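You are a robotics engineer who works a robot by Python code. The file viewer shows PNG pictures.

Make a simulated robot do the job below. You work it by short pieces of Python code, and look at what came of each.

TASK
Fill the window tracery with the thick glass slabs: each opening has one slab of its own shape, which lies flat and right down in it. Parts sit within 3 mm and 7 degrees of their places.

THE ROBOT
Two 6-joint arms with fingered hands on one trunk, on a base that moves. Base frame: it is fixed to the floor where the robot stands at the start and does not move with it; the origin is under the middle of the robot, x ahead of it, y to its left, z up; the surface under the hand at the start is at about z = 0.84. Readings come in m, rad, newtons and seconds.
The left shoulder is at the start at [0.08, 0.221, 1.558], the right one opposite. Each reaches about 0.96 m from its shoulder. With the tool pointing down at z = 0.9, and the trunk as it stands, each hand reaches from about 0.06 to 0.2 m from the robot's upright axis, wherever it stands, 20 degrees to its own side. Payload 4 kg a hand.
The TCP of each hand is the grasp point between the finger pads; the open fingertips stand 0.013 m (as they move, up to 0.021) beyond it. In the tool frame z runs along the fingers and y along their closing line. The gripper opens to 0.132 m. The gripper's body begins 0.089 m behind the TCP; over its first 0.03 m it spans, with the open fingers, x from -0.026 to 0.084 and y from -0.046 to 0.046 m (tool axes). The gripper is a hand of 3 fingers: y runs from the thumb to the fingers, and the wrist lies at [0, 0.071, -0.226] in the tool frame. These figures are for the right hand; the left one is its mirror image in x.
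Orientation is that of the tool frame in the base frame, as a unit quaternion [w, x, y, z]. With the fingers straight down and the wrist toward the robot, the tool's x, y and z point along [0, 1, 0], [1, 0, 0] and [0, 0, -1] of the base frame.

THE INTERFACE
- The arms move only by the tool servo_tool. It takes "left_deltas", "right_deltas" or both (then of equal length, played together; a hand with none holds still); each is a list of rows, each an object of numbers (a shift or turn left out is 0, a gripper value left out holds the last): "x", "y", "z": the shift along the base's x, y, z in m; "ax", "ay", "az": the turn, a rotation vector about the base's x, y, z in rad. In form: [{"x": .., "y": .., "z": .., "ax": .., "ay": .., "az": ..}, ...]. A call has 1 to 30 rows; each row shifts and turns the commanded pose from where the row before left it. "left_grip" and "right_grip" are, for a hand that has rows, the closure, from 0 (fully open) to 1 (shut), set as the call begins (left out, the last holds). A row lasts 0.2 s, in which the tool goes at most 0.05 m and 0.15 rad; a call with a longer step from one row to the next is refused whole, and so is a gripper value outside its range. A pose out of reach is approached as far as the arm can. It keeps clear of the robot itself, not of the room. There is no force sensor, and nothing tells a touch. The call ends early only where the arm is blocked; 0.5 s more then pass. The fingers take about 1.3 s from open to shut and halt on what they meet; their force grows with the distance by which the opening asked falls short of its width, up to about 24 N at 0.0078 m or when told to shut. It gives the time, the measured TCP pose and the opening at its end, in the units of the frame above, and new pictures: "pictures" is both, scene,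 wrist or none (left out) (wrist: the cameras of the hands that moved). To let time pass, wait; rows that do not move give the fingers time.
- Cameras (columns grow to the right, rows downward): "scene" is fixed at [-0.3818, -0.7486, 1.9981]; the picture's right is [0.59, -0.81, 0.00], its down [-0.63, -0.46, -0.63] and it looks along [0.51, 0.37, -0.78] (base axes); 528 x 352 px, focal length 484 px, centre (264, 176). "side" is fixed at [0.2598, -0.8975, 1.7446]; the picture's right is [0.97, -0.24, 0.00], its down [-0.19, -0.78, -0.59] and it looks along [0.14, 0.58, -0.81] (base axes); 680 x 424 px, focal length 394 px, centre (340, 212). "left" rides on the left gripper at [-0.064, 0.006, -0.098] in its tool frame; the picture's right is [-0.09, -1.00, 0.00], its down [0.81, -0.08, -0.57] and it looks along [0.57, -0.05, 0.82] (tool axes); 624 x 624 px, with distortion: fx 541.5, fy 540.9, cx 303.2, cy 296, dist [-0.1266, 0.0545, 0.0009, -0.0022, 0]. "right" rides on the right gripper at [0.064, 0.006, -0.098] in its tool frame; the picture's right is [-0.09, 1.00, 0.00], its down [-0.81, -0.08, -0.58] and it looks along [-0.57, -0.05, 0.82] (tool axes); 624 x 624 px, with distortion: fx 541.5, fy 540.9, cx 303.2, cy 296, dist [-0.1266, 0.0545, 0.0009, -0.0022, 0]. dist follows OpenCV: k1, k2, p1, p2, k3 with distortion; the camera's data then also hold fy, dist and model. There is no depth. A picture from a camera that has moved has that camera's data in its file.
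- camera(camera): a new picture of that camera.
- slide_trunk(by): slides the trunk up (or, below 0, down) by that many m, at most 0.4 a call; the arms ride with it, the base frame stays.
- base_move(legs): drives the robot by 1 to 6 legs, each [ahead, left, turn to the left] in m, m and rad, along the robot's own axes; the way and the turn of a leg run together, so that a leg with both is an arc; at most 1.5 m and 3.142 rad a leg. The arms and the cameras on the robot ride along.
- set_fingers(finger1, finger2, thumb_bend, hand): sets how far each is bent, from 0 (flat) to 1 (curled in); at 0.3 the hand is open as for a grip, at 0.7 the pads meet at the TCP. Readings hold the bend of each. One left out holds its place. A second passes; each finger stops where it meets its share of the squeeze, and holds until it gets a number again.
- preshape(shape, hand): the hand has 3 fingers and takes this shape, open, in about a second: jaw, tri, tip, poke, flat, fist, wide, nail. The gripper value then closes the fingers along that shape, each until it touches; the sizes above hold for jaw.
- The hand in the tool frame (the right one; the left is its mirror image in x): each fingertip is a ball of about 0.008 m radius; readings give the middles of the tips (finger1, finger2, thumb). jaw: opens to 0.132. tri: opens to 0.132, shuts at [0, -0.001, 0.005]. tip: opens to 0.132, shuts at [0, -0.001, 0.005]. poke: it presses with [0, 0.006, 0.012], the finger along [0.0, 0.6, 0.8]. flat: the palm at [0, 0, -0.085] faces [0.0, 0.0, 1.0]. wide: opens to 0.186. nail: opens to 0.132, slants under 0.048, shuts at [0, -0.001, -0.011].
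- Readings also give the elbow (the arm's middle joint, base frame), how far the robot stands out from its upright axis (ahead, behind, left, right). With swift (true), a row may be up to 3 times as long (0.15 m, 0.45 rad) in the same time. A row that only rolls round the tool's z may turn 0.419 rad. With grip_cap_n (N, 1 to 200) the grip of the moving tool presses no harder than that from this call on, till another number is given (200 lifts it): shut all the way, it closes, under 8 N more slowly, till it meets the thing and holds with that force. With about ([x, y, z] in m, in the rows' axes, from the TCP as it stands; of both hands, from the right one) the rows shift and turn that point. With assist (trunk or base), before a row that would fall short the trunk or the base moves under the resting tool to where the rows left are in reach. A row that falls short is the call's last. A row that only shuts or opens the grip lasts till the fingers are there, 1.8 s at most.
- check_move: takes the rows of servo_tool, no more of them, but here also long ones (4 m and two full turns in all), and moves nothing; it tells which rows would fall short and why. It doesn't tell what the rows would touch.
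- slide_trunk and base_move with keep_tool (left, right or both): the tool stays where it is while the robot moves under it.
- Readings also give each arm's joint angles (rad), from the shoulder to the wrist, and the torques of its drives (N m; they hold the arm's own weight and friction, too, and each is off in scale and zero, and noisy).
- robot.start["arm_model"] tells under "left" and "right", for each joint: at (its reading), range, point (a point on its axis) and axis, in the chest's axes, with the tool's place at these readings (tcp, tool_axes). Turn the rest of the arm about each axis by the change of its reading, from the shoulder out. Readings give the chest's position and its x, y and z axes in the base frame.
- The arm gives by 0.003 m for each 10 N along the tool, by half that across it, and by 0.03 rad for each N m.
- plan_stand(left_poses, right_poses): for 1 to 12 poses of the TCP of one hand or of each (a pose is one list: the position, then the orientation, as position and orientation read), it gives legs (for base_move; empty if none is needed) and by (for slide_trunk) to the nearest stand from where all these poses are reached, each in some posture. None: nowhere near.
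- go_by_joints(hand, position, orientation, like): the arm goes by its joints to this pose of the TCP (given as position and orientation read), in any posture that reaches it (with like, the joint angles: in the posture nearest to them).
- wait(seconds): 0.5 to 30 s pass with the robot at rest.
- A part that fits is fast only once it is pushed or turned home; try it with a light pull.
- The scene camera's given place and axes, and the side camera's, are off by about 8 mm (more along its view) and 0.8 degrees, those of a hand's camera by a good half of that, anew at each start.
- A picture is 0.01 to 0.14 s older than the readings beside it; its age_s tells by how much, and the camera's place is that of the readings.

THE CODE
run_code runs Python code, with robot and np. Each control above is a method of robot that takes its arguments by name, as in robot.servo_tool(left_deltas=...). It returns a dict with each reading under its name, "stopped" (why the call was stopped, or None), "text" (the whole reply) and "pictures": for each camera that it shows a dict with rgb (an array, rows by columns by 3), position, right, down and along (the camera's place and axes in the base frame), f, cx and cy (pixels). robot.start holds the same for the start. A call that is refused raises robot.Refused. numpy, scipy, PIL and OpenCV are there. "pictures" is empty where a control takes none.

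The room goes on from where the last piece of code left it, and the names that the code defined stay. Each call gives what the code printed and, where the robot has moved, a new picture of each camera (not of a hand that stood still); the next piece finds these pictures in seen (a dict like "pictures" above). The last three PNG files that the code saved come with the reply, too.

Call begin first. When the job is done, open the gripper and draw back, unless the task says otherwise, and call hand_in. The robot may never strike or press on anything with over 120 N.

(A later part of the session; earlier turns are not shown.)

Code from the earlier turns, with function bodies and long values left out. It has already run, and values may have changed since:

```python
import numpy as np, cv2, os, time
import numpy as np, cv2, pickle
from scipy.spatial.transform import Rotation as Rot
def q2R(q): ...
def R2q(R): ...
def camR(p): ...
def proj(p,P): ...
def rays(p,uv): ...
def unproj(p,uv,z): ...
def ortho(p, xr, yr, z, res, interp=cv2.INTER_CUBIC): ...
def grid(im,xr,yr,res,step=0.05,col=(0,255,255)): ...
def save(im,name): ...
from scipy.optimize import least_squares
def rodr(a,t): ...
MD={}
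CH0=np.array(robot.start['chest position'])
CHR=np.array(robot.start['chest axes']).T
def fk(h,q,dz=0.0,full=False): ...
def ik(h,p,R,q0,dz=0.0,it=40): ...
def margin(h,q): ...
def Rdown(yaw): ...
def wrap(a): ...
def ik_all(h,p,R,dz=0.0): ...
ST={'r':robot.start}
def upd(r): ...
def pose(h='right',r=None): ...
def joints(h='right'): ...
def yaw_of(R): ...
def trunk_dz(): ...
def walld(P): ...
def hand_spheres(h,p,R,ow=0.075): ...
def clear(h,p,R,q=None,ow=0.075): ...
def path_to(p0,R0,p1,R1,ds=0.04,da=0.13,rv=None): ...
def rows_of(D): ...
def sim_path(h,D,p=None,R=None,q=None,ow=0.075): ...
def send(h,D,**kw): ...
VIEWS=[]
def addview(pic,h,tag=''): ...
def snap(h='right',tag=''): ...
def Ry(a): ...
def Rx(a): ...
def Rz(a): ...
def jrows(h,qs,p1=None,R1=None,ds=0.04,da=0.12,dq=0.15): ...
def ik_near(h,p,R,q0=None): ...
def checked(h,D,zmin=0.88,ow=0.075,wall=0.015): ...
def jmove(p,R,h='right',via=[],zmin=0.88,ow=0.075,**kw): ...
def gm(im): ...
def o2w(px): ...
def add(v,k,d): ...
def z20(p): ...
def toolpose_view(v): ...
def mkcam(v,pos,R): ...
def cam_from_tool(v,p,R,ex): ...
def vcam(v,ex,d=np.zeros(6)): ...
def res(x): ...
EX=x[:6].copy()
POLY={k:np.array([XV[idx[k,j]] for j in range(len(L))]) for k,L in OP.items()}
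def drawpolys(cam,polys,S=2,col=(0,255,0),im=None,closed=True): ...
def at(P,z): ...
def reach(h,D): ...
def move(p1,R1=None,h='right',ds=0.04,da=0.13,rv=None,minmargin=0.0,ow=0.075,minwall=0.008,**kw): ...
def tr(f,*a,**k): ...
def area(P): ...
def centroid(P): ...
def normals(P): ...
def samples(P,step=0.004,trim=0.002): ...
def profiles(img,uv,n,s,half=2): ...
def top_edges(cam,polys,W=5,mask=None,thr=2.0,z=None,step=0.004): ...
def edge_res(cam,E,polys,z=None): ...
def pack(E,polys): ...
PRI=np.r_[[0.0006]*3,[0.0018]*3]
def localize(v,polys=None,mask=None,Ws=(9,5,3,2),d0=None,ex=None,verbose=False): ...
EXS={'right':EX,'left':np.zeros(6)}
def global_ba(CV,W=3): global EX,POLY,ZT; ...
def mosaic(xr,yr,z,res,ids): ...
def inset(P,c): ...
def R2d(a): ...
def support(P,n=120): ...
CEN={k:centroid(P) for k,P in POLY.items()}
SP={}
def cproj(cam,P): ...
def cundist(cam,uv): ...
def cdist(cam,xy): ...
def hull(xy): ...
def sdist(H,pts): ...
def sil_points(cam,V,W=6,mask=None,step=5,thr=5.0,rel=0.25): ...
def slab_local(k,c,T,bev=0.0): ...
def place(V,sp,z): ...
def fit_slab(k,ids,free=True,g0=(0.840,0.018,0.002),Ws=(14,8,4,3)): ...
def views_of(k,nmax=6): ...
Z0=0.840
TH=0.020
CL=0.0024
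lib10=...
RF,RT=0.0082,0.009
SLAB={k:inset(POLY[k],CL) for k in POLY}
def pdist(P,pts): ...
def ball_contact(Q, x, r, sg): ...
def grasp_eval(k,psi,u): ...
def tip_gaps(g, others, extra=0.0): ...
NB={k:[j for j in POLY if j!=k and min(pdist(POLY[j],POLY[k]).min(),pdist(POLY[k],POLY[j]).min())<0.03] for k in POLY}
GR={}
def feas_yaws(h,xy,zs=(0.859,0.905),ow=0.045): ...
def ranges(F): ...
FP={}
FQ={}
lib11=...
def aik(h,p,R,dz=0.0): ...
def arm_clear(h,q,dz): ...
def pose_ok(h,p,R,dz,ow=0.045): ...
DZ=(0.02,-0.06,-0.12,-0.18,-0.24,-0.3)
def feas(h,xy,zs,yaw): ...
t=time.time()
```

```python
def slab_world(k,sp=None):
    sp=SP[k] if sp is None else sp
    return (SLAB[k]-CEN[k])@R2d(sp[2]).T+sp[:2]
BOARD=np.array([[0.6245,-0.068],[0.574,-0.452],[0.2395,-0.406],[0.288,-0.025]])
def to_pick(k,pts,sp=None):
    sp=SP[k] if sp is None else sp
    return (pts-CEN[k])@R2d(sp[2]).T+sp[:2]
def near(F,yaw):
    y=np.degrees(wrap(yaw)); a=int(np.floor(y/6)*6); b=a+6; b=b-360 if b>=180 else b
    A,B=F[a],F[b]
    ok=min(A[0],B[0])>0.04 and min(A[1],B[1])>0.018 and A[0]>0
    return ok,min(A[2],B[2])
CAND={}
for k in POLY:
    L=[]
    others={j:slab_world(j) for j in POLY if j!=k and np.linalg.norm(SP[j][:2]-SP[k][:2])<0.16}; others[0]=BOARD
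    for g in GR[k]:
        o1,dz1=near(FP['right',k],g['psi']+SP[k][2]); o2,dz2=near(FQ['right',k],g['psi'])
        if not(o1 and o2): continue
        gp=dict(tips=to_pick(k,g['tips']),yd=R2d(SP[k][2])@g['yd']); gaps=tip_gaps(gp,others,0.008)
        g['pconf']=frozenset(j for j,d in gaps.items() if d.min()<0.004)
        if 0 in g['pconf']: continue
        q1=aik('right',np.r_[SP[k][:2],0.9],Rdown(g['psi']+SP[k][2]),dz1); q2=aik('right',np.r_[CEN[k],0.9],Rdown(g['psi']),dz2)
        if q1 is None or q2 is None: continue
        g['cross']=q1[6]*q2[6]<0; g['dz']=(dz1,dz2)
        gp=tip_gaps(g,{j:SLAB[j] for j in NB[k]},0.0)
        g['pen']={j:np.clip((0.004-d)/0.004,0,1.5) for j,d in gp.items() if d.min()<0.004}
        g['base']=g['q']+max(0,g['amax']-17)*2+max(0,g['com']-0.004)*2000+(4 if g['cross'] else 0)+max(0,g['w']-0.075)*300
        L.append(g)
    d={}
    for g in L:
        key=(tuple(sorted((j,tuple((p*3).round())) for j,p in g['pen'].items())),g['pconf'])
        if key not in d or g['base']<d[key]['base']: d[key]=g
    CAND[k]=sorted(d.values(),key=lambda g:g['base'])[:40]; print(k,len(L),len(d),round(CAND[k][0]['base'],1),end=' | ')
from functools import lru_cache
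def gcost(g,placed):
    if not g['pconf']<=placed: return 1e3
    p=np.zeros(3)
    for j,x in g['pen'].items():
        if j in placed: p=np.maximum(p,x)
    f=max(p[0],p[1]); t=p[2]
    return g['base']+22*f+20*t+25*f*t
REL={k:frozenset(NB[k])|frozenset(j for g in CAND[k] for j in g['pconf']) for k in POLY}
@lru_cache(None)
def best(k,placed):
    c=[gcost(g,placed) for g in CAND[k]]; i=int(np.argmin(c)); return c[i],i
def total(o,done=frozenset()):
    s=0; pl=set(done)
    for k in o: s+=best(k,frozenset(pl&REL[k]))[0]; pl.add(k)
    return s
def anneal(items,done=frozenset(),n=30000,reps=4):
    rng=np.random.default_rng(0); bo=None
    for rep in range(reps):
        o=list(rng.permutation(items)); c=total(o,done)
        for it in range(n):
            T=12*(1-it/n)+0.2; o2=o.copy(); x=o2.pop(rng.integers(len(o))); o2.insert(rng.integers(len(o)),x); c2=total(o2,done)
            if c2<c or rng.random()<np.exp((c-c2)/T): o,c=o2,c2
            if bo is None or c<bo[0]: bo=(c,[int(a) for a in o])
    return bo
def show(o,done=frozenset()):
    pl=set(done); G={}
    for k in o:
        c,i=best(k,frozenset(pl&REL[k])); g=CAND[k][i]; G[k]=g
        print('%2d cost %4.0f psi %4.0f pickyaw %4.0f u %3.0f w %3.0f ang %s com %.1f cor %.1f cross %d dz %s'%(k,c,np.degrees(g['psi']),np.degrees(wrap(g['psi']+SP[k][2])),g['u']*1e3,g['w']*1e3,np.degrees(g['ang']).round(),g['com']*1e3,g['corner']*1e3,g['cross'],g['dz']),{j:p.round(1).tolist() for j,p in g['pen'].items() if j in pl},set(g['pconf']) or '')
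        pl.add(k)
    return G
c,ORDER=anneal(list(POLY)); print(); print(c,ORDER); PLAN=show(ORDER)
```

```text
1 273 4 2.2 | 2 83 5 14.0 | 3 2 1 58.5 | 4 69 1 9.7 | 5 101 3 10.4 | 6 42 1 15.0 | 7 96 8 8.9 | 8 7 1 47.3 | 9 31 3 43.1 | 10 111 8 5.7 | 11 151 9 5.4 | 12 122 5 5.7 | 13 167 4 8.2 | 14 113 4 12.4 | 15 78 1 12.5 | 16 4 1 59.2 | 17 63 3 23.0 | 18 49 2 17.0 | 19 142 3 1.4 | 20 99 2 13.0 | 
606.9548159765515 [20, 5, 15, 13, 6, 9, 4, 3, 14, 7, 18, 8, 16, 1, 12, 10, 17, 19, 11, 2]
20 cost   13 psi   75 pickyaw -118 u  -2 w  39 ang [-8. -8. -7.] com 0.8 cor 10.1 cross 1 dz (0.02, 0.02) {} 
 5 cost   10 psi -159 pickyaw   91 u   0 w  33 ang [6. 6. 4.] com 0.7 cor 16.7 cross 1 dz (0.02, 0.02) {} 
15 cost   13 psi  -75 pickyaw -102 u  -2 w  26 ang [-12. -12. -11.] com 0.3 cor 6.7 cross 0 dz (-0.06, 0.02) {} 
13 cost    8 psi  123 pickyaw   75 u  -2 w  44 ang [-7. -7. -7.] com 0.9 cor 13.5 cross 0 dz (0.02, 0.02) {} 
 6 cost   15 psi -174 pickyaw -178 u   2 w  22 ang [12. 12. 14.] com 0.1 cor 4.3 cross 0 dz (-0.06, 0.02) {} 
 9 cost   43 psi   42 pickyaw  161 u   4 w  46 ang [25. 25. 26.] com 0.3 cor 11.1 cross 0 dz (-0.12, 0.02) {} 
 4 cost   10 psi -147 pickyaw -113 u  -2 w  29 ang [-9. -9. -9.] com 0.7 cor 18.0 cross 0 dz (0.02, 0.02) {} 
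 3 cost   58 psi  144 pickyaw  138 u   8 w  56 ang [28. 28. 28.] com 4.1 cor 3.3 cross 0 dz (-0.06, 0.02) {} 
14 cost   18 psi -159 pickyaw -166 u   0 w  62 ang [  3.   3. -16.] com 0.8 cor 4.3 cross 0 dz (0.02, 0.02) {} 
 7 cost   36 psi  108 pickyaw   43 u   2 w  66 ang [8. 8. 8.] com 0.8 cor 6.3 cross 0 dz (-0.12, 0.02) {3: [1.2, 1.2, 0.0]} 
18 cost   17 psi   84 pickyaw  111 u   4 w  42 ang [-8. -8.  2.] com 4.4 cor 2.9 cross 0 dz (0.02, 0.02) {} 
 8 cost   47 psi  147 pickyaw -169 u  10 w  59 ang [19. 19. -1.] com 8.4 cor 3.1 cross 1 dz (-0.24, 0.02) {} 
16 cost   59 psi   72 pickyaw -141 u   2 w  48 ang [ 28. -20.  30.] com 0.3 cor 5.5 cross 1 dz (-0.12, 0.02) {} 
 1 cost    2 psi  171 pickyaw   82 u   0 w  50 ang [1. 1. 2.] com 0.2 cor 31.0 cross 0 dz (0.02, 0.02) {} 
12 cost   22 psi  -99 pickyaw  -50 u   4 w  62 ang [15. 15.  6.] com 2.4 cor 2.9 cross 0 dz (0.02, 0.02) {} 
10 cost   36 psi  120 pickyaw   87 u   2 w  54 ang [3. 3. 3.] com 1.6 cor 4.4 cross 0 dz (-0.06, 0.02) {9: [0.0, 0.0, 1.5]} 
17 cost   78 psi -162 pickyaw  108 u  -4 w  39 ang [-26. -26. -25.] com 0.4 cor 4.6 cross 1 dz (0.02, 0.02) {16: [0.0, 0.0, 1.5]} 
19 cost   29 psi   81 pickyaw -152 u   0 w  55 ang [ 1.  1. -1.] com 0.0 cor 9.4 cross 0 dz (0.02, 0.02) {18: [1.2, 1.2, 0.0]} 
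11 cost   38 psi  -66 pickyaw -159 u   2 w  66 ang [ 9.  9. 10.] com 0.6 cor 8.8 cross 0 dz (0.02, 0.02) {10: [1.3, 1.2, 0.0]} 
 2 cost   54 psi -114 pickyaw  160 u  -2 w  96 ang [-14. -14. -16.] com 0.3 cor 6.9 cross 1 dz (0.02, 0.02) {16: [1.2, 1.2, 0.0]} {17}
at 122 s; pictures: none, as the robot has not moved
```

```python
@lru_cache(None)
def feas_c(kind,k,yd):
    xy=SP[k][:2] if kind=='pick' else CEN[k]
    rs=[feas('right',xy,(0.859,0.90) if kind=='pick' else (0.872,0.90),np.radians(yd+e)) for e in(-1.5,1.5)]
    return all(r[0]>0.015 and r[1]>0.018 for r in rs),min(r[2] for r in rs)
PICKG={}
def build_cands(ks):
  for k in ks:
    L=[]; PG=[]
    others={j:slab_world(j) for j in ks if j!=k and np.linalg.norm(SP[j][:2]-SP[k][:2])<0.16}; others[0]=BOARD
    for g in GR[k]:
        g['b0']=g['q']+max(0,g['amax']-17)*2+max(0,g['com']-0.004)*2000+max(0,g['w']-0.075)*300
        o1,dz1=feas_c('pick',k,int(round(np.degrees(wrap(g['psi']+SP[k][2]))))); o2,dz2=feas_c('place',k,int(round(np.degrees(g['psi']))))
        gp=dict(tips=to_pick(k,g['tips']),yd=R2d(SP[k][2])@g['yd']); gaps=tip_gaps(gp,others,0.007)
        g['pconf']=frozenset(j for j,d in gaps.items() if d.min()<0.003)
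        if 0 in g['pconf']: o1=False
        if o1: PG.append(g)
        g['dz']=(dz1,dz2)
        if not o2: continue
        g['cross']=False; g['regrasp']=not o1
        if o1:
            q1=aik('right',np.r_[SP[k][:2],0.9],Rdown(g['psi']+SP[k][2]),dz1); q2=aik('right',np.r_[CEN[k],0.9],Rdown(g['psi']),dz2)
            if q1 is None or q2 is None: continue
            g['cross']=q1[6]*q2[6]<0
        else: g['pconf']=frozenset()
        gp=tip_gaps(g,{j:SLAB[j] for j in NB[k]},0.0)
        g['pen']={j:np.clip((0.004-d)/0.004,0,1.5) for j,d in gp.items() if d.min()<0.004}
        g['base']=g['b0']+(3 if g['cross'] else 0)
        L.append(g)
    PICKG[k]=min(PG,key=lambda g:g['b0'])
    for g in L:
        if g['regrasp']: g['base']+=5+0.3*PICKG[k]['b0']
    d={}
    for g in L:
        key=(tuple(sorted((j,tuple((p*3).round())) for j,p in g['pen'].items())),g['pconf'])
        if key not in d or g['base']<d[key]['base']: d[key]=g
    CAND[k]=sorted(d.values(),key=lambda g:g['base'])[:40]
    REL[k]=frozenset(NB[k])|frozenset(j for g in CAND[k] for j in g['pconf'])
  best.cache_clear()
build_cands(list(POLY))
c,ORDER=anneal(list(POLY)); print(c,ORDER); PLAN=show(ORDER)
print({k:(round(np.degrees(PICKG[k]['psi'])),np.degrees(PICKG[k]['ang']).round(),round(PICKG[k]['com']*1e3)) for k,g in PLAN.items() if g['regrasp']})
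def drawplan(PLAN,order):
    res=0.0003; im=np.full((1200,1300,3),255,np.uint8)
    px=lambda P:np.round(np.stack([(-0.04-P[...,1])/res,(0.61-P[...,0])/res],-1)).astype(np.int32)
    for k in POLY: cv2.fillPoly(im,[px(SLAB[k])],(220,220,220)); cv2.polylines(im,[px(POLY[k])],True,(150,150,150))
    for n,k in enumerate(order):
        g=PLAN[k]; t=px(g['tips']); cv2.line(im,tuple(((t[0]+t[1])//2).tolist()),tuple(t[2].tolist()),(0,160,0),1)
        for i in range(3): cv2.circle(im,tuple(t[i].tolist()),int((RT if i==2 else RF)/res),(200,0,0) if i==2 else (0,0,200),1)
        cv2.putText(im,'%d(#%d)'%(k,n+1),tuple((px(CEN[k])-[40,0]).tolist()),0,0.7,(0,0,0),2)
    save(im,'plan.png')
drawplan(PLAN,ORDER)
```

```text
475.05358873844614 [15, 13, 1, 5, 7, 16, 14, 6, 18, 3, 17, 12, 19, 11, 8, 4, 20, 10, 9, 2]
15 cost   13 psi  -75 pickyaw -102 u  -2 w  26 ang [-12. -12. -11.] com 0.3 cor 6.7 cross 0 dz (-0.06, 0.02) {} 
13 cost    8 psi  123 pickyaw   75 u  -2 w  44 ang [-7. -7. -7.] com 0.9 cor 13.5 cross 0 dz (0.02, 0.02) {} 
 1 cost    2 psi  171 pickyaw   82 u   0 w  50 ang [1. 1. 2.] com 0.2 cor 31.0 cross 0 dz (0.02, 0.02) {} 
 5 cost    9 psi -159 pickyaw   91 u   0 w  33 ang [6. 6. 4.] com 0.7 cor 16.7 cross 1 dz (0.02, 0.02) {} 
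 7 cost    9 psi  108 pickyaw   43 u   2 w  66 ang [8. 8. 8.] com 0.8 cor 6.3 cross 0 dz (-0.12, 0.02) {} 
16 cost   15 psi -132 pickyaw   15 u   0 w  47 ang [-6. -6. -4.] com 0.7 cor 6.1 cross 0 dz (0, 0.02) {} 
14 cost   18 psi -159 pickyaw -166 u   0 w  62 ang [  3.   3. -16.] com 0.8 cor 4.3 cross 0 dz (0.02, 0.02) {} 
 6 cost   15 psi -174 pickyaw -178 u   2 w  22 ang [12. 12. 14.] com 0.1 cor 4.3 cross 0 dz (-0.06, 0.02) {} 
18 cost   15 psi -102 pickyaw  -75 u   0 w  42 ang [4. 4. 2.] com 0.5 cor 7.8 cross 0 dz (0.02, 0.02) {} 
 3 cost   40 psi -177 pickyaw  177 u  -2 w  40 ang [-11. -11. -21.] com 0.4 cor 19.8 cross 0 dz (0.02, 0.02) {} 
17 cost   38 psi  165 pickyaw   75 u   0 w  41 ang [7. 7. 6.] com 1.0 cor 7.0 cross 0 dz (0.02, 0.02) {15: [0.0, 0.0, 1.5]} 
12 cost    6 psi -165 pickyaw -116 u   2 w  51 ang [-3. -3. -1.] com 2.3 cor 4.8 cross 0 dz (0.02, 0.02) {} 
19 cost   14 psi  159 pickyaw  -74 u   2 w  43 ang [13. 13. 11.] com 0.2 cor 7.0 cross 0 dz (0.02, 0.02) {} 
11 cost   10 psi  -66 pickyaw -159 u   2 w  66 ang [ 9.  9. 10.] com 0.6 cor 8.8 cross 0 dz (0.02, 0.02) {} 
 8 cost   46 psi  147 pickyaw -169 u  10 w  59 ang [19. 19. -1.] com 8.4 cor 3.1 cross 1 dz (-0.24, 0.02) {} 
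 4 cost   37 psi -147 pickyaw -113 u  -2 w  29 ang [-9. -9. -9.] com 0.7 cor 18.0 cross 0 dz (0.02, 0.02) {3: [1.3, 1.3, 0.0]} 
20 cost   40 psi   75 pickyaw -118 u  -2 w  39 ang [-8. -8. -7.] com 0.8 cor 10.1 cross 1 dz (0.02, 0.02) {13: [1.2, 1.3, 0.0]} 
10 cost   33 psi  120 pickyaw   87 u   2 w  54 ang [3. 3. 3.] com 1.6 cor 4.4 cross 0 dz (-0.06, 0.02) {11: [1.2, 1.2, 0.0]} 
 9 cost   53 psi  -60 pickyaw   59 u   0 w  50 ang [3. 3. 3.] com 0.4 cor 4.2 cross 0 dz (-0.3, 0.02) {10: [0.0, 0.0, 1.5]} 
 2 cost   53 psi -114 pickyaw  160 u  -2 w  96 ang [-14. -14. -16.] com 0.3 cor 6.9 cross 1 dz (0.02, 0.02) {16: [1.2, 1.2, 0.0]} {17}
{16: (45, array([7., 7., 3.]), 5), 18: (9, array([15., 15., 17.]), 0), 3: (-171, array([-17., -17., -15.]), 0), 9: (42, array([25., 25., 26.]), 0)}
at 122 s; pictures: plan.png
```

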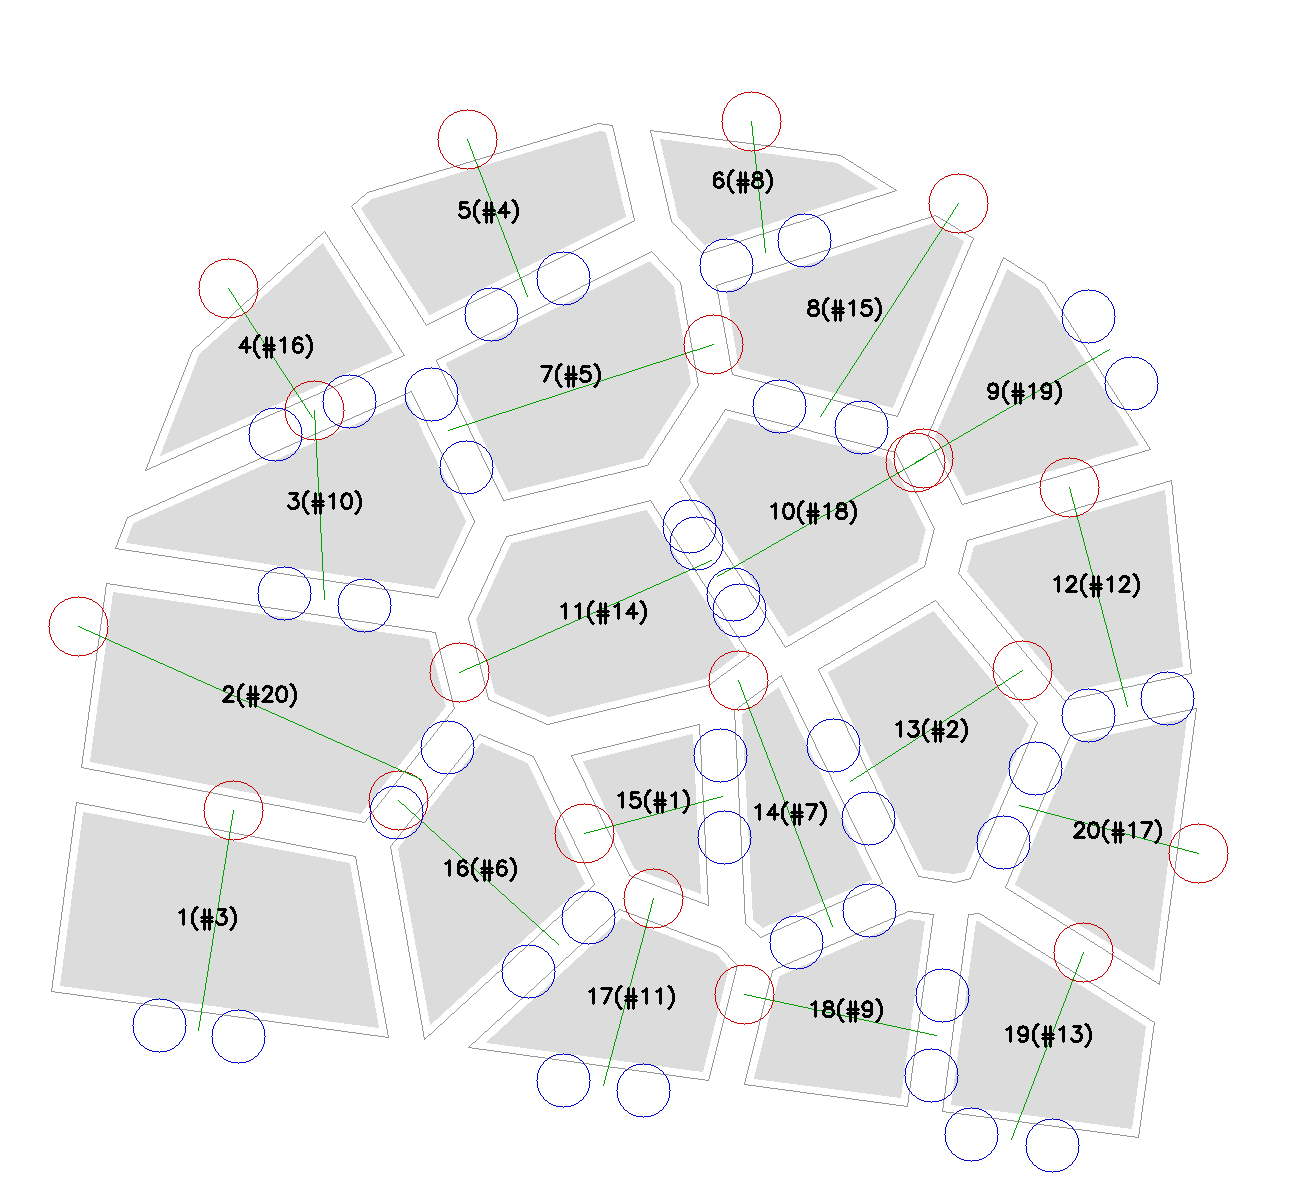

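```python
lib12=r'''
H='right'; Z6=[np.zeros(6)]
def gval(w): return float(np.clip(1-w/0.1318,0,1))
def tcam(v): return cam_from_tool(v,np.zeros(3),np.eye(3),EXS[v['hand']])
def finger_mask(v,pad=0.0015):
    c=tcam(v); m=np.zeros((624,624),np.uint8)
    for i,t in enumerate(v['tips']):
        sg=-1 if i==2 else 1; r=RT if i==2 else RF; y=abs(t[1]); o=np.clip((0.062-y)/0.05,0,1)
        k1=t+[0,sg*0.021*o,-0.024]; k2=t+[0,sg*0.034*o,-0.052]; k3=np.array([t[0],sg*0.045,-0.085])
        for a,b,ra,rb in((t,k1,r+pad,0.012+pad),(k1,k2,0.012+pad,0.013+pad),(k2,k3,0.013+pad,0.014)):
            for s in np.linspace(0,1,12):
                P=a+(b-a)*s; u=proj(c,P); d=(P-c['position'])@c['along']
                if np.isfinite(u).all(): cv2.circle(m,(int(u[0]),int(u[1])),int((ra+(rb-ra)*s)*c['f']/d),1,-1)
    return m>0
BEV=0.0
def fit_rigid(cam,V0,R0,p0,sig,mask=None,Ws=(14,8,4,2.5),thr=5.0):
    # pose of the slab (local vertices V0): R=exp(w)R0, p=p0+t, prior sigmas sig (t, w)
    x=np.zeros(6); sig=np.array(sig,float)
    VV=lambda x:V0@(Rot.from_rotvec(x[3:]*sig[3:]).as_matrix()@R0).T+p0+x[:3]*sig[:3]
    for W in Ws:
        uv=sil_points(cam,VV(x),W,mask,thr=thr)
        if len(uv)<10: return R0,p0,0,9,uv
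        U=cundist(cam,uv); sc=0.15*W+0.2
        def f(x):
            r=sdist(hull(cproj(cam,VV(x))),U)/sc; return np.r_[0.6*np.sign(r)*np.sqrt(np.log1p(r*r)),x]
        x=least_squares(f,x,max_nfev=25).x
    r=sdist(hull(cproj(cam,VV(x))),U)
    return Rot.from_rotvec(x[3:]*sig[3:]).as_matrix()@R0,p0+x[:3]*sig[:3],int((np.abs(r)<1).sum()),float(np.median(np.abs(r))),uv
def overlay(cam,k,R,p,uv=None,mask=None,polys=None,S=2):
    V=place(slab_local(k,CL,TH),[0,0,0],0)@R.T+p; n=len(V)//2
    im=drawpolys(cam,[V[n:]],S=S); drawpolys(cam,[V[:n]],S=S,im=im,col=(255,255,0))
    if polys is not None: drawpolys(cam,polys,S=S,im=im,col=(0,255,255))
    if uv is not None:
        for u in uv: cv2.circle(im,(int((u[0]+.5)*S),int((u[1]+.5)*S)),1,(255,0,0),-1)
    if mask is not None:
        cs,_=cv2.findContours(cv2.resize(mask.astype(np.uint8),None,fx=S,fy=S),cv2.RETR_LIST,cv2.CHAIN_APPROX_SIMPLE); cv2.drawContours(im,cs,-1,(255,0,255),1)
    return im
def see_on_table(k,v,z=None,zs=1e-6):
    cam=vcam(v,EXS[v['hand']]); m=finger_mask(v); z=Z0 if z is None else z
    R,p,n,e,uv=fit_rigid(cam,slab_local(k,CL,TH,BEV),Rz(SP[k][2]),np.r_[SP[k][:2],z],[0.003,0.003,zs,1e-6,1e-6,0.05],m)
    return np.r_[p[:2],np.arctan2(R[1,0],R[0,0])],p[2],n,e,overlay(cam,k,R,p,uv,m)
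def grasp_pose(k,g,z,sp=None):
    sp=SP[k] if sp is None else sp
    return np.r_[to_pick(k,g['c'],sp),z],Rdown(g['psi']+sp[2])
'''
open('lib12.py','w').write(lib12); exec(lib12)
upd(robot.slide_trunk(by=0.02)); print(trunk_dz(),pose()[0])
k=13; g=PLAN[k]; p,R=grasp_pose(k,g,0.93)
move(p,R,right_grip=gval(g['w']+0.022)); move(p-[0,0,0.035],R)
v=snap(tag='hover13'); sp,z,n,e,im=see_on_table(k,v); print(SP[k],sp,n,e); print(see_on_table(k,v,zs=0.003)[:4]); save(im,'a.png')
```

```text
0.017900000000000027 [ 0.4204 -0.2489  0.9805]
[ 0.2631 -0.4704 -0.8377] [ 0.263  -0.4702 -0.8367] 110 0.21639134148686878
(array([ 0.2629, -0.4703, -0.8361]), np.float64(0.8409792466712563), 115, 0.20098363530196472)
at 126 s; pictures: scene, right, left, side, a.png
```

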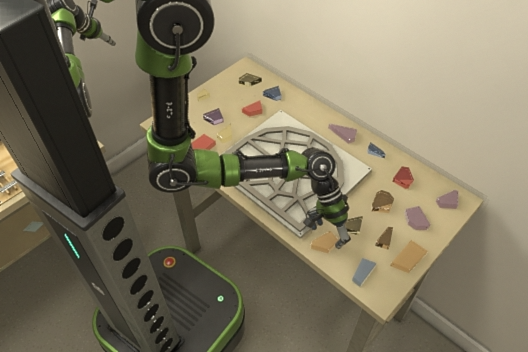

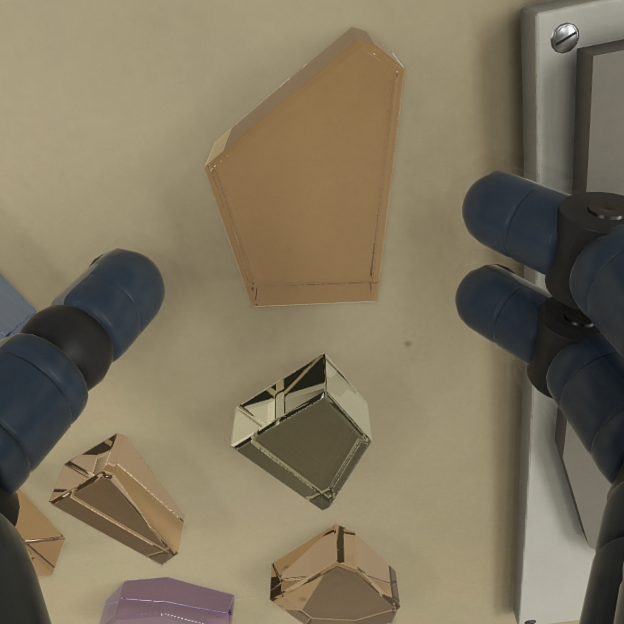

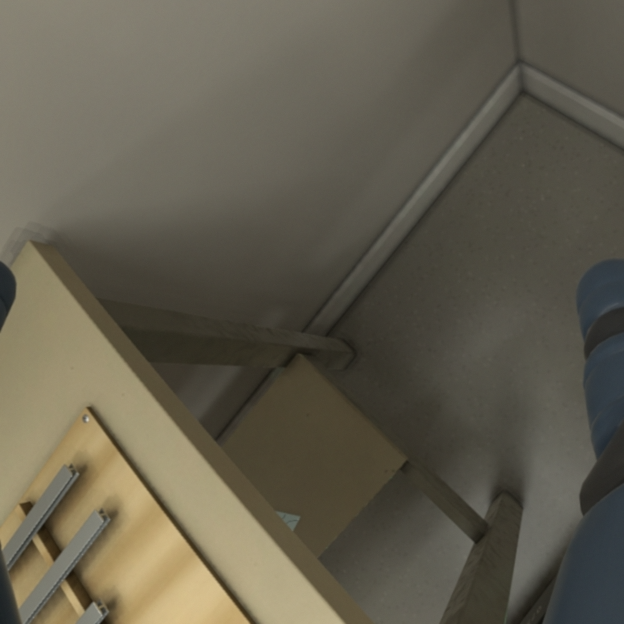

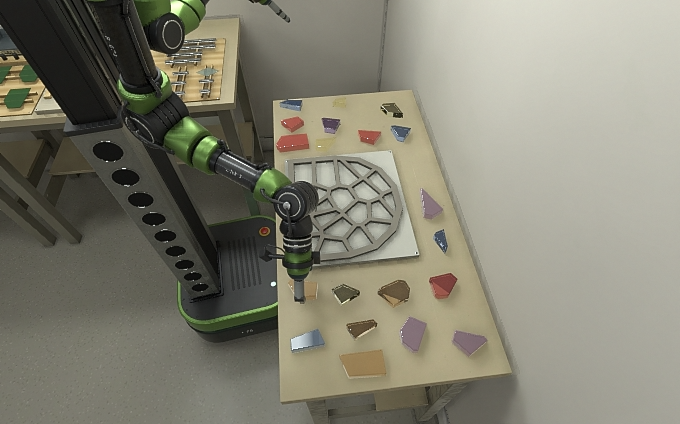

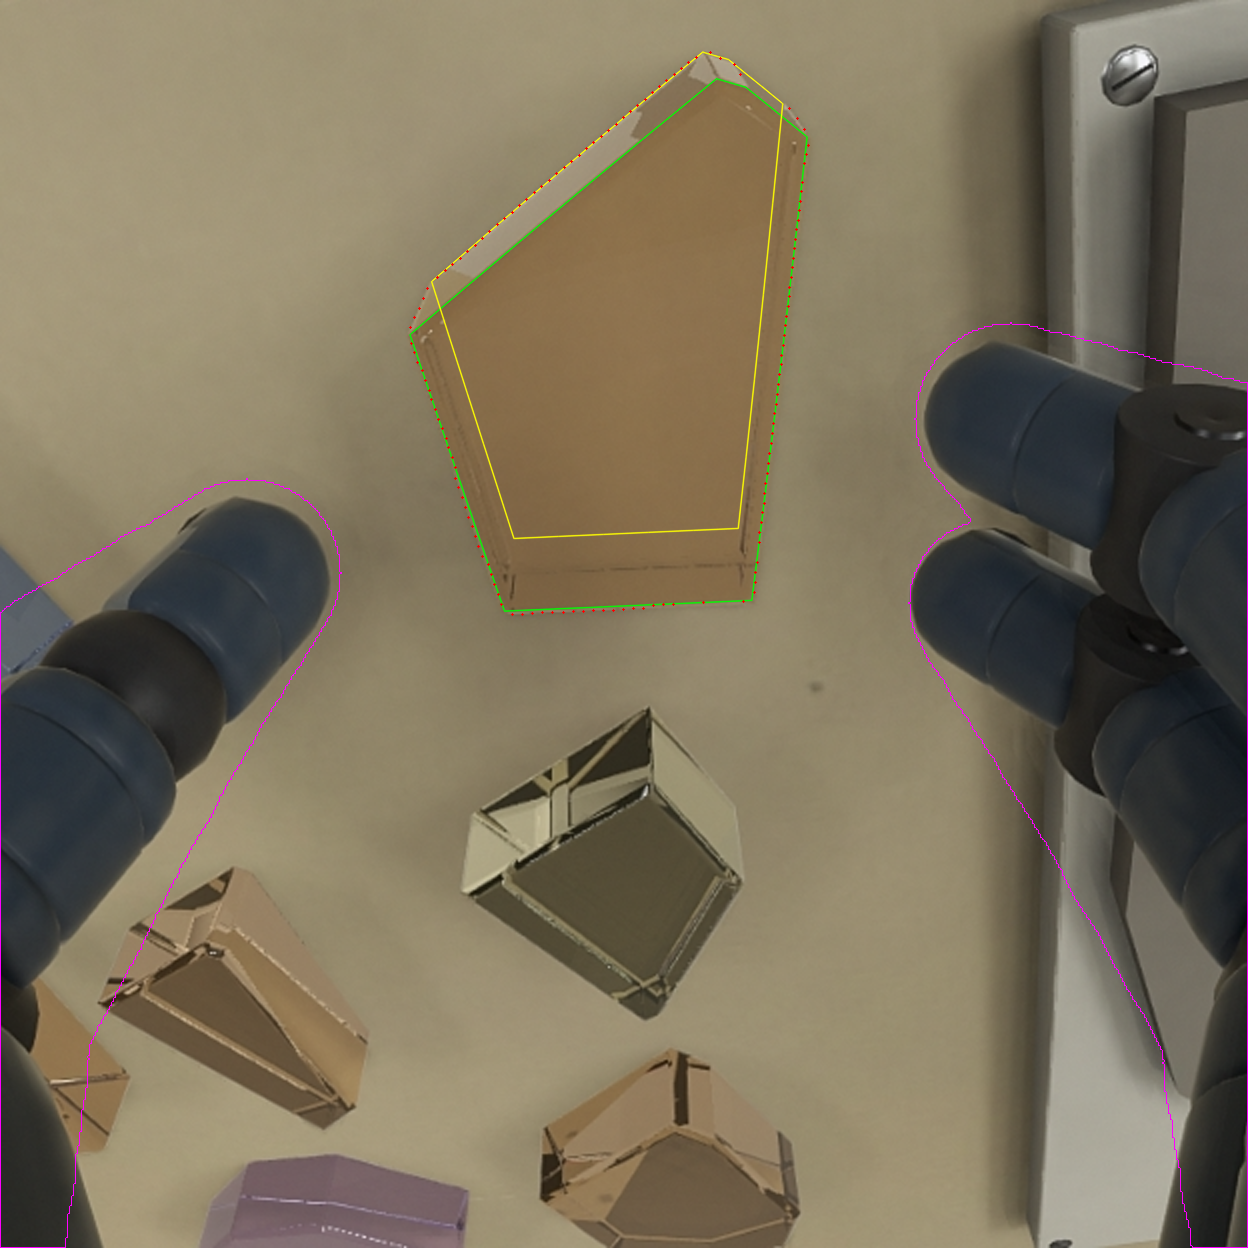

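```python
SP[k]=sp; v1=v
p,R=grasp_pose(k,g,Z0+0.015+0.0045)
move(p+[0,0,0.012],R,ds=0.015,right_grip=gval(g['w']+0.016)); move(p,R,ds=0.006)
v2=snap(tag='low13'); sp,z,n,e,im=see_on_table(k,v2); print(p,v2['mp'],sp,n,e); print(see_on_table(k,v2,zs=0.003)[:4]); save(im,'a.png')
# joint fit of inset, bevel, thickness, table height
vs=[VIEWS[22],v1,v2]
U=[]
for v in vs:
    c=vcam(v,EX); R_,p_,n,e,uv=fit_rigid(c,slab_local(k,CL,TH),Rz(SP[k][2]),np.r_[SP[k][:2],Z0],[0.003,0.003,1e-3,1e-6,1e-6,0.05],finger_mask(v) if v['tag']!='surveyA' else None); U.append(cundist(c,uv))
def f(x):
    V=place(slab_local(k,x[4]*1e-3,x[5]*1e-3,x[6]*1e-3),SP[k]+x[:3]*[1e-3,1e-3,0.01],Z0+x[3]*1e-3)
    return np.concatenate([sdist(hull(cproj(vcam(v,EX,x[7+6*i:13+6*i]*PRI),V)),U[i])/0.3 for i,v in enumerate(vs)]+[x[7:]])
s=least_squares(f,np.r_[0,0,0,0,2.4,20,0.7,np.zeros(18)],loss='soft_l1'); print(s.x[:7],s.x[7:].reshape(3,6),np.median(np.abs(s.fun))*0.3, np.sqrt(np.diag(np.linalg.inv(s.jac.T@s.jac)))[:7])
```

```text
[ 0.2644 -0.4731  0.8595] [ 0.263  -0.4737  0.8586] [ 0.262  -0.4714 -0.849 ] 106 0.7959482687729746
(array([ 0.2618, -0.4712, -0.8381]), np.float64(0.8409351759347782), 159, 0.22295299963921877)
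Traceback (most recent call last):
  File "code30", line 14, in <module>
    s=least_squares(f,np.r_[0,0,0,0,2.4,20,0.7,np.zeros(18)],loss='soft_l1'); print(s.x[:7],s.x[7:].reshape(3,6),np.median(np.abs(s.fun))*0.3, np.sqrt(np.diag(np.linalg.inv(s.jac.T@s.jac)))[:7])
                                                                                                                                                               ~~~~~~~~~~~~~^^^^^^^^^^^^^^^
numpy.linalg.LinAlgError: Singular matrix
at 129 s; pictures: scene, right, side, a.png
```

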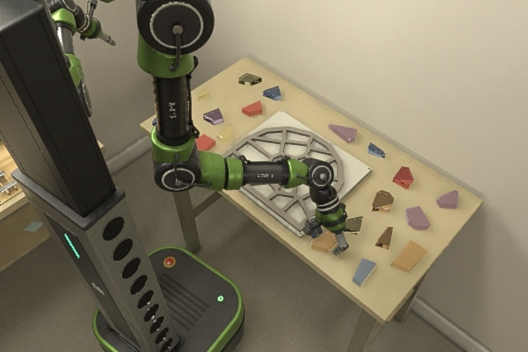

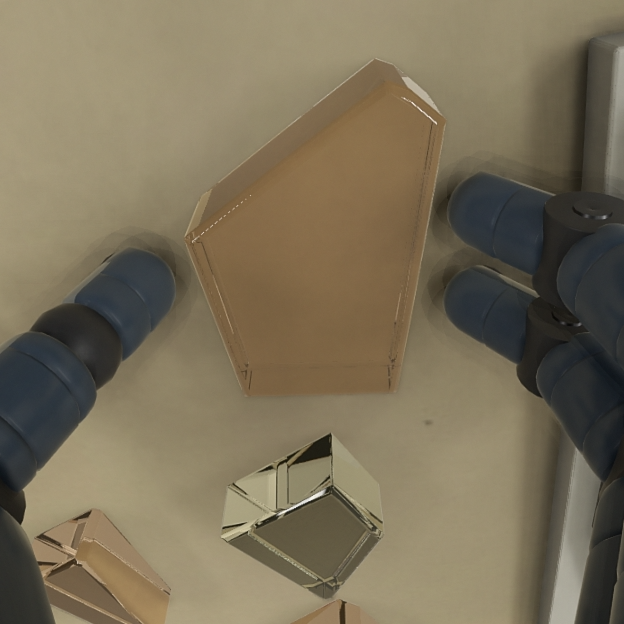

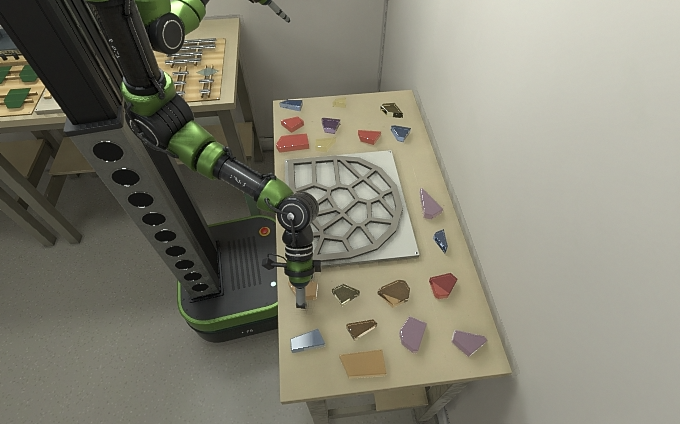

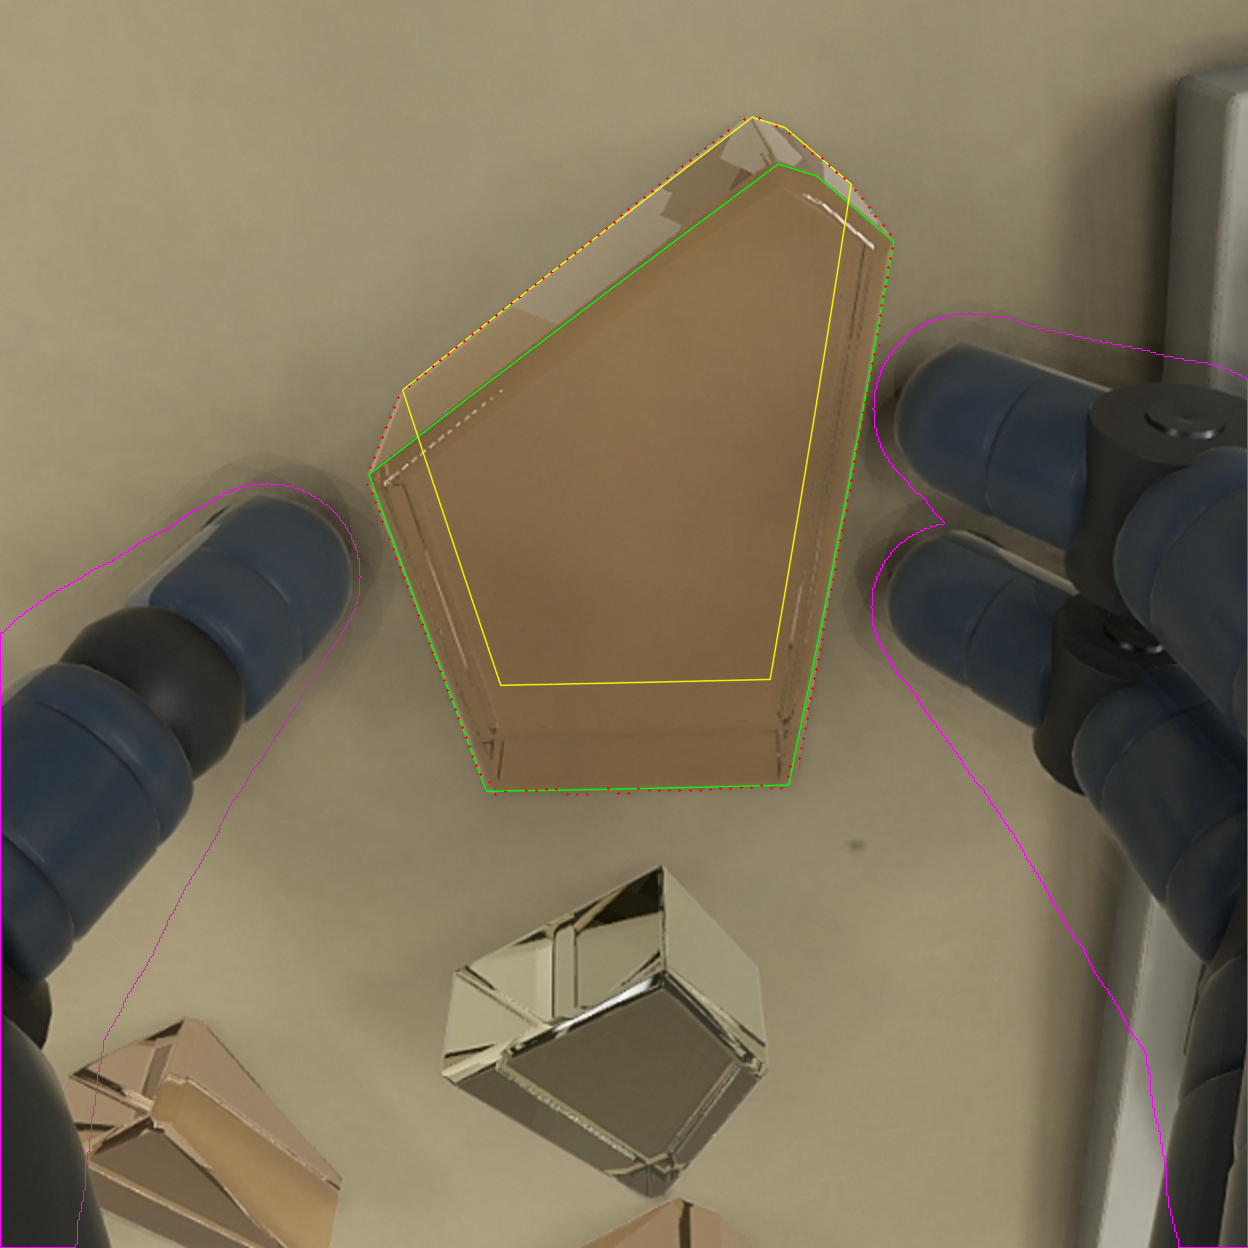

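```python
print(s.x[:7],s.x[7:].reshape(3,6),np.median(np.abs(s.fun))*0.3)
for b in(0.001,0.4,0.8,1.2):
    s=least_squares(lambda x:f(np.r_[x[:6],b,x[6:]]),np.r_[0,0,0,0,2.4,20,np.zeros(18)],loss='soft_l1'); print(b,s.x[:6],s.cost,np.sqrt(np.diag(np.linalg.inv(s.jac.T@s.jac)))[3:6])
save(cv2.resize(v2['rgb'][40:270,170:460],None,fx=5,fy=5,interpolation=cv2.INTER_CUBIC),'a.png')
```

```text
[ -0.5754  -0.1536  -0.094   -0.1794   2.2039  19.9226 -20.1395] [[-0.566  -0.4381  2.7094 -0.2021  0.1373 -0.2325]
 [ 0.0916 -0.4984 -0.3687  3.9744  9.9232  0.1424]
 [ 0.4382  1.5957 -0.735   1.3983 -0.5611  0.1784]] 0.15263729526049022
0.001 [-0.5754 -0.1536 -0.094  -0.1804  2.2039 19.9246] 353.1150744302372 [0.5545 0.0355 0.1246]
0.4 [-0.5746 -0.1532 -0.0939 -0.5823  2.2018 20.716 ] 353.3149725077959 [0.5547 0.0354 0.1243]
0.8 [-0.5738 -0.1528 -0.0939 -0.9855  2.1997 21.5094] 353.5245506352808 [0.5548 0.0353 0.1241]
1.2 [-0.573  -0.1524 -0.0939 -1.3889  2.1975 22.3028] 353.7434219319871 [0.555  0.0351 0.1238]
at 129 s; pictures: a.png
```

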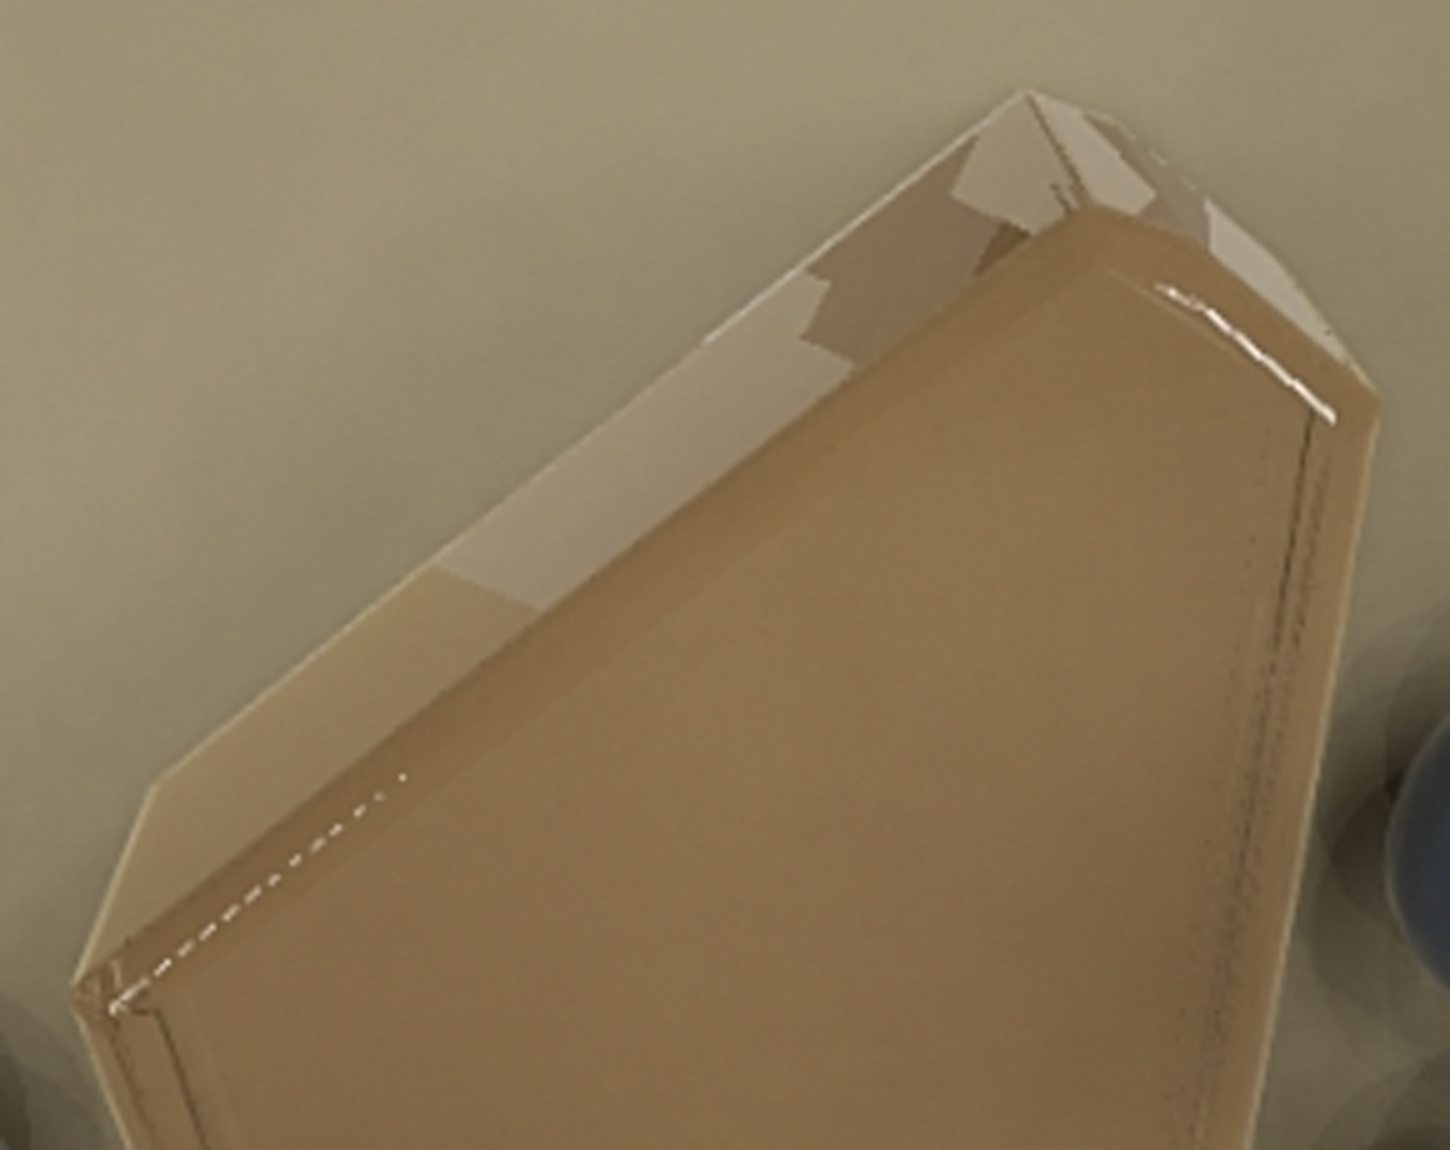

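```python
CL=0.0023
lib13=r'''
def in_hand(k,v,R0,p0,sig=(0.002,0.002,0.001,0.015,0.015,0.05),Ws=(14,8,4,2.5),thr=5.0):
    cam=tcam(v); m=finger_mask(v)
    R,p,n,e,uv=fit_rigid(cam,slab_local(k,CL,TH),R0,p0,sig,m,Ws,thr)
    return R,p,n,e,overlay(cam,k,R,p,uv,m)
def rel0(k,v,sp=None):
    sp=SP[k] if sp is None else sp; vcam(v,EX)
    return v['mR'].T@Rz(sp[2]),v['mR'].T@(np.r_[sp[:2],Z0]-v['mp'])
def desc(R,p):
    n=R[:,2]; return 'p %s tilt %s yaw %.1f'%((p*1e3).round(1),np.degrees(n[:2]).round(1),np.degrees(np.arctan2(R[1,0],R[0,0])))
'''
open('lib13.py','w').write(lib13); exec(lib13)
Ra,pa=rel0(k,v2); Ra,pa,n,e,im=in_hand(k,v2,Ra,pa,sig=(0.002,0.002,0.001,0.002,0.002,0.05)); print('before',desc(Ra,pa),n,e)
r=send(H,Z6,right_grip=1.0,grip_cap_n=10); print(r['right_width'],g['w'],r['right_fingertips'],g['tipl'],r['time_s'])
v3=snap(tag='closed'); Rb,pb,n,e,im3=in_hand(k,v3,Ra,pa); print('closed',desc(Rb,pb),n,e,ST['r']['right_width'])
p,R=pose(); move(p+[0,0,0.02],R,ds=0.007)
v4=snap(tag='lift'); Rc,pc,n,e,im4=in_hand(k,v4,Rb,pb); print('lifted',desc(Rc,pc),n,e,ST['r']['right_width'],v4['tips'])
save(cv2.resize(np.hstack([im3,im4]),None,fx=0.7,fy=0.7,interpolation=cv2.INTER_AREA),'a.png')
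```

```text
before p [ 1.5  2.2 18. ] tilt [ 0.4 -0.3] yaw -146.6 163 0.25038649900128007
0.0412 0.044060380907076827 [[0.0115, 0.0288, 0.0044], [-0.0125, 0.0259, 0.0047], [-0.0004, -0.0292, 0.0041]] [[ 0.012   0.0318]
 [-0.012   0.0287]
 [ 0.     -0.031 ]] 130.4
closed p [ 1.7  1.7 17.6] tilt [-0.1  0.3] yaw -147.0 96 0.4245175103874317 0.0412
lifted p [ 1.7  1.6 18. ] tilt [-0.4  0.5] yaw -146.9 101 0.4017583176331243 0.0412 [[ 0.0115  0.0288  0.0044]
 [-0.0125  0.0259  0.0047]
 [-0.0004 -0.0292  0.0041]]
at 132 s; pictures: scene, right, side, a.png
```

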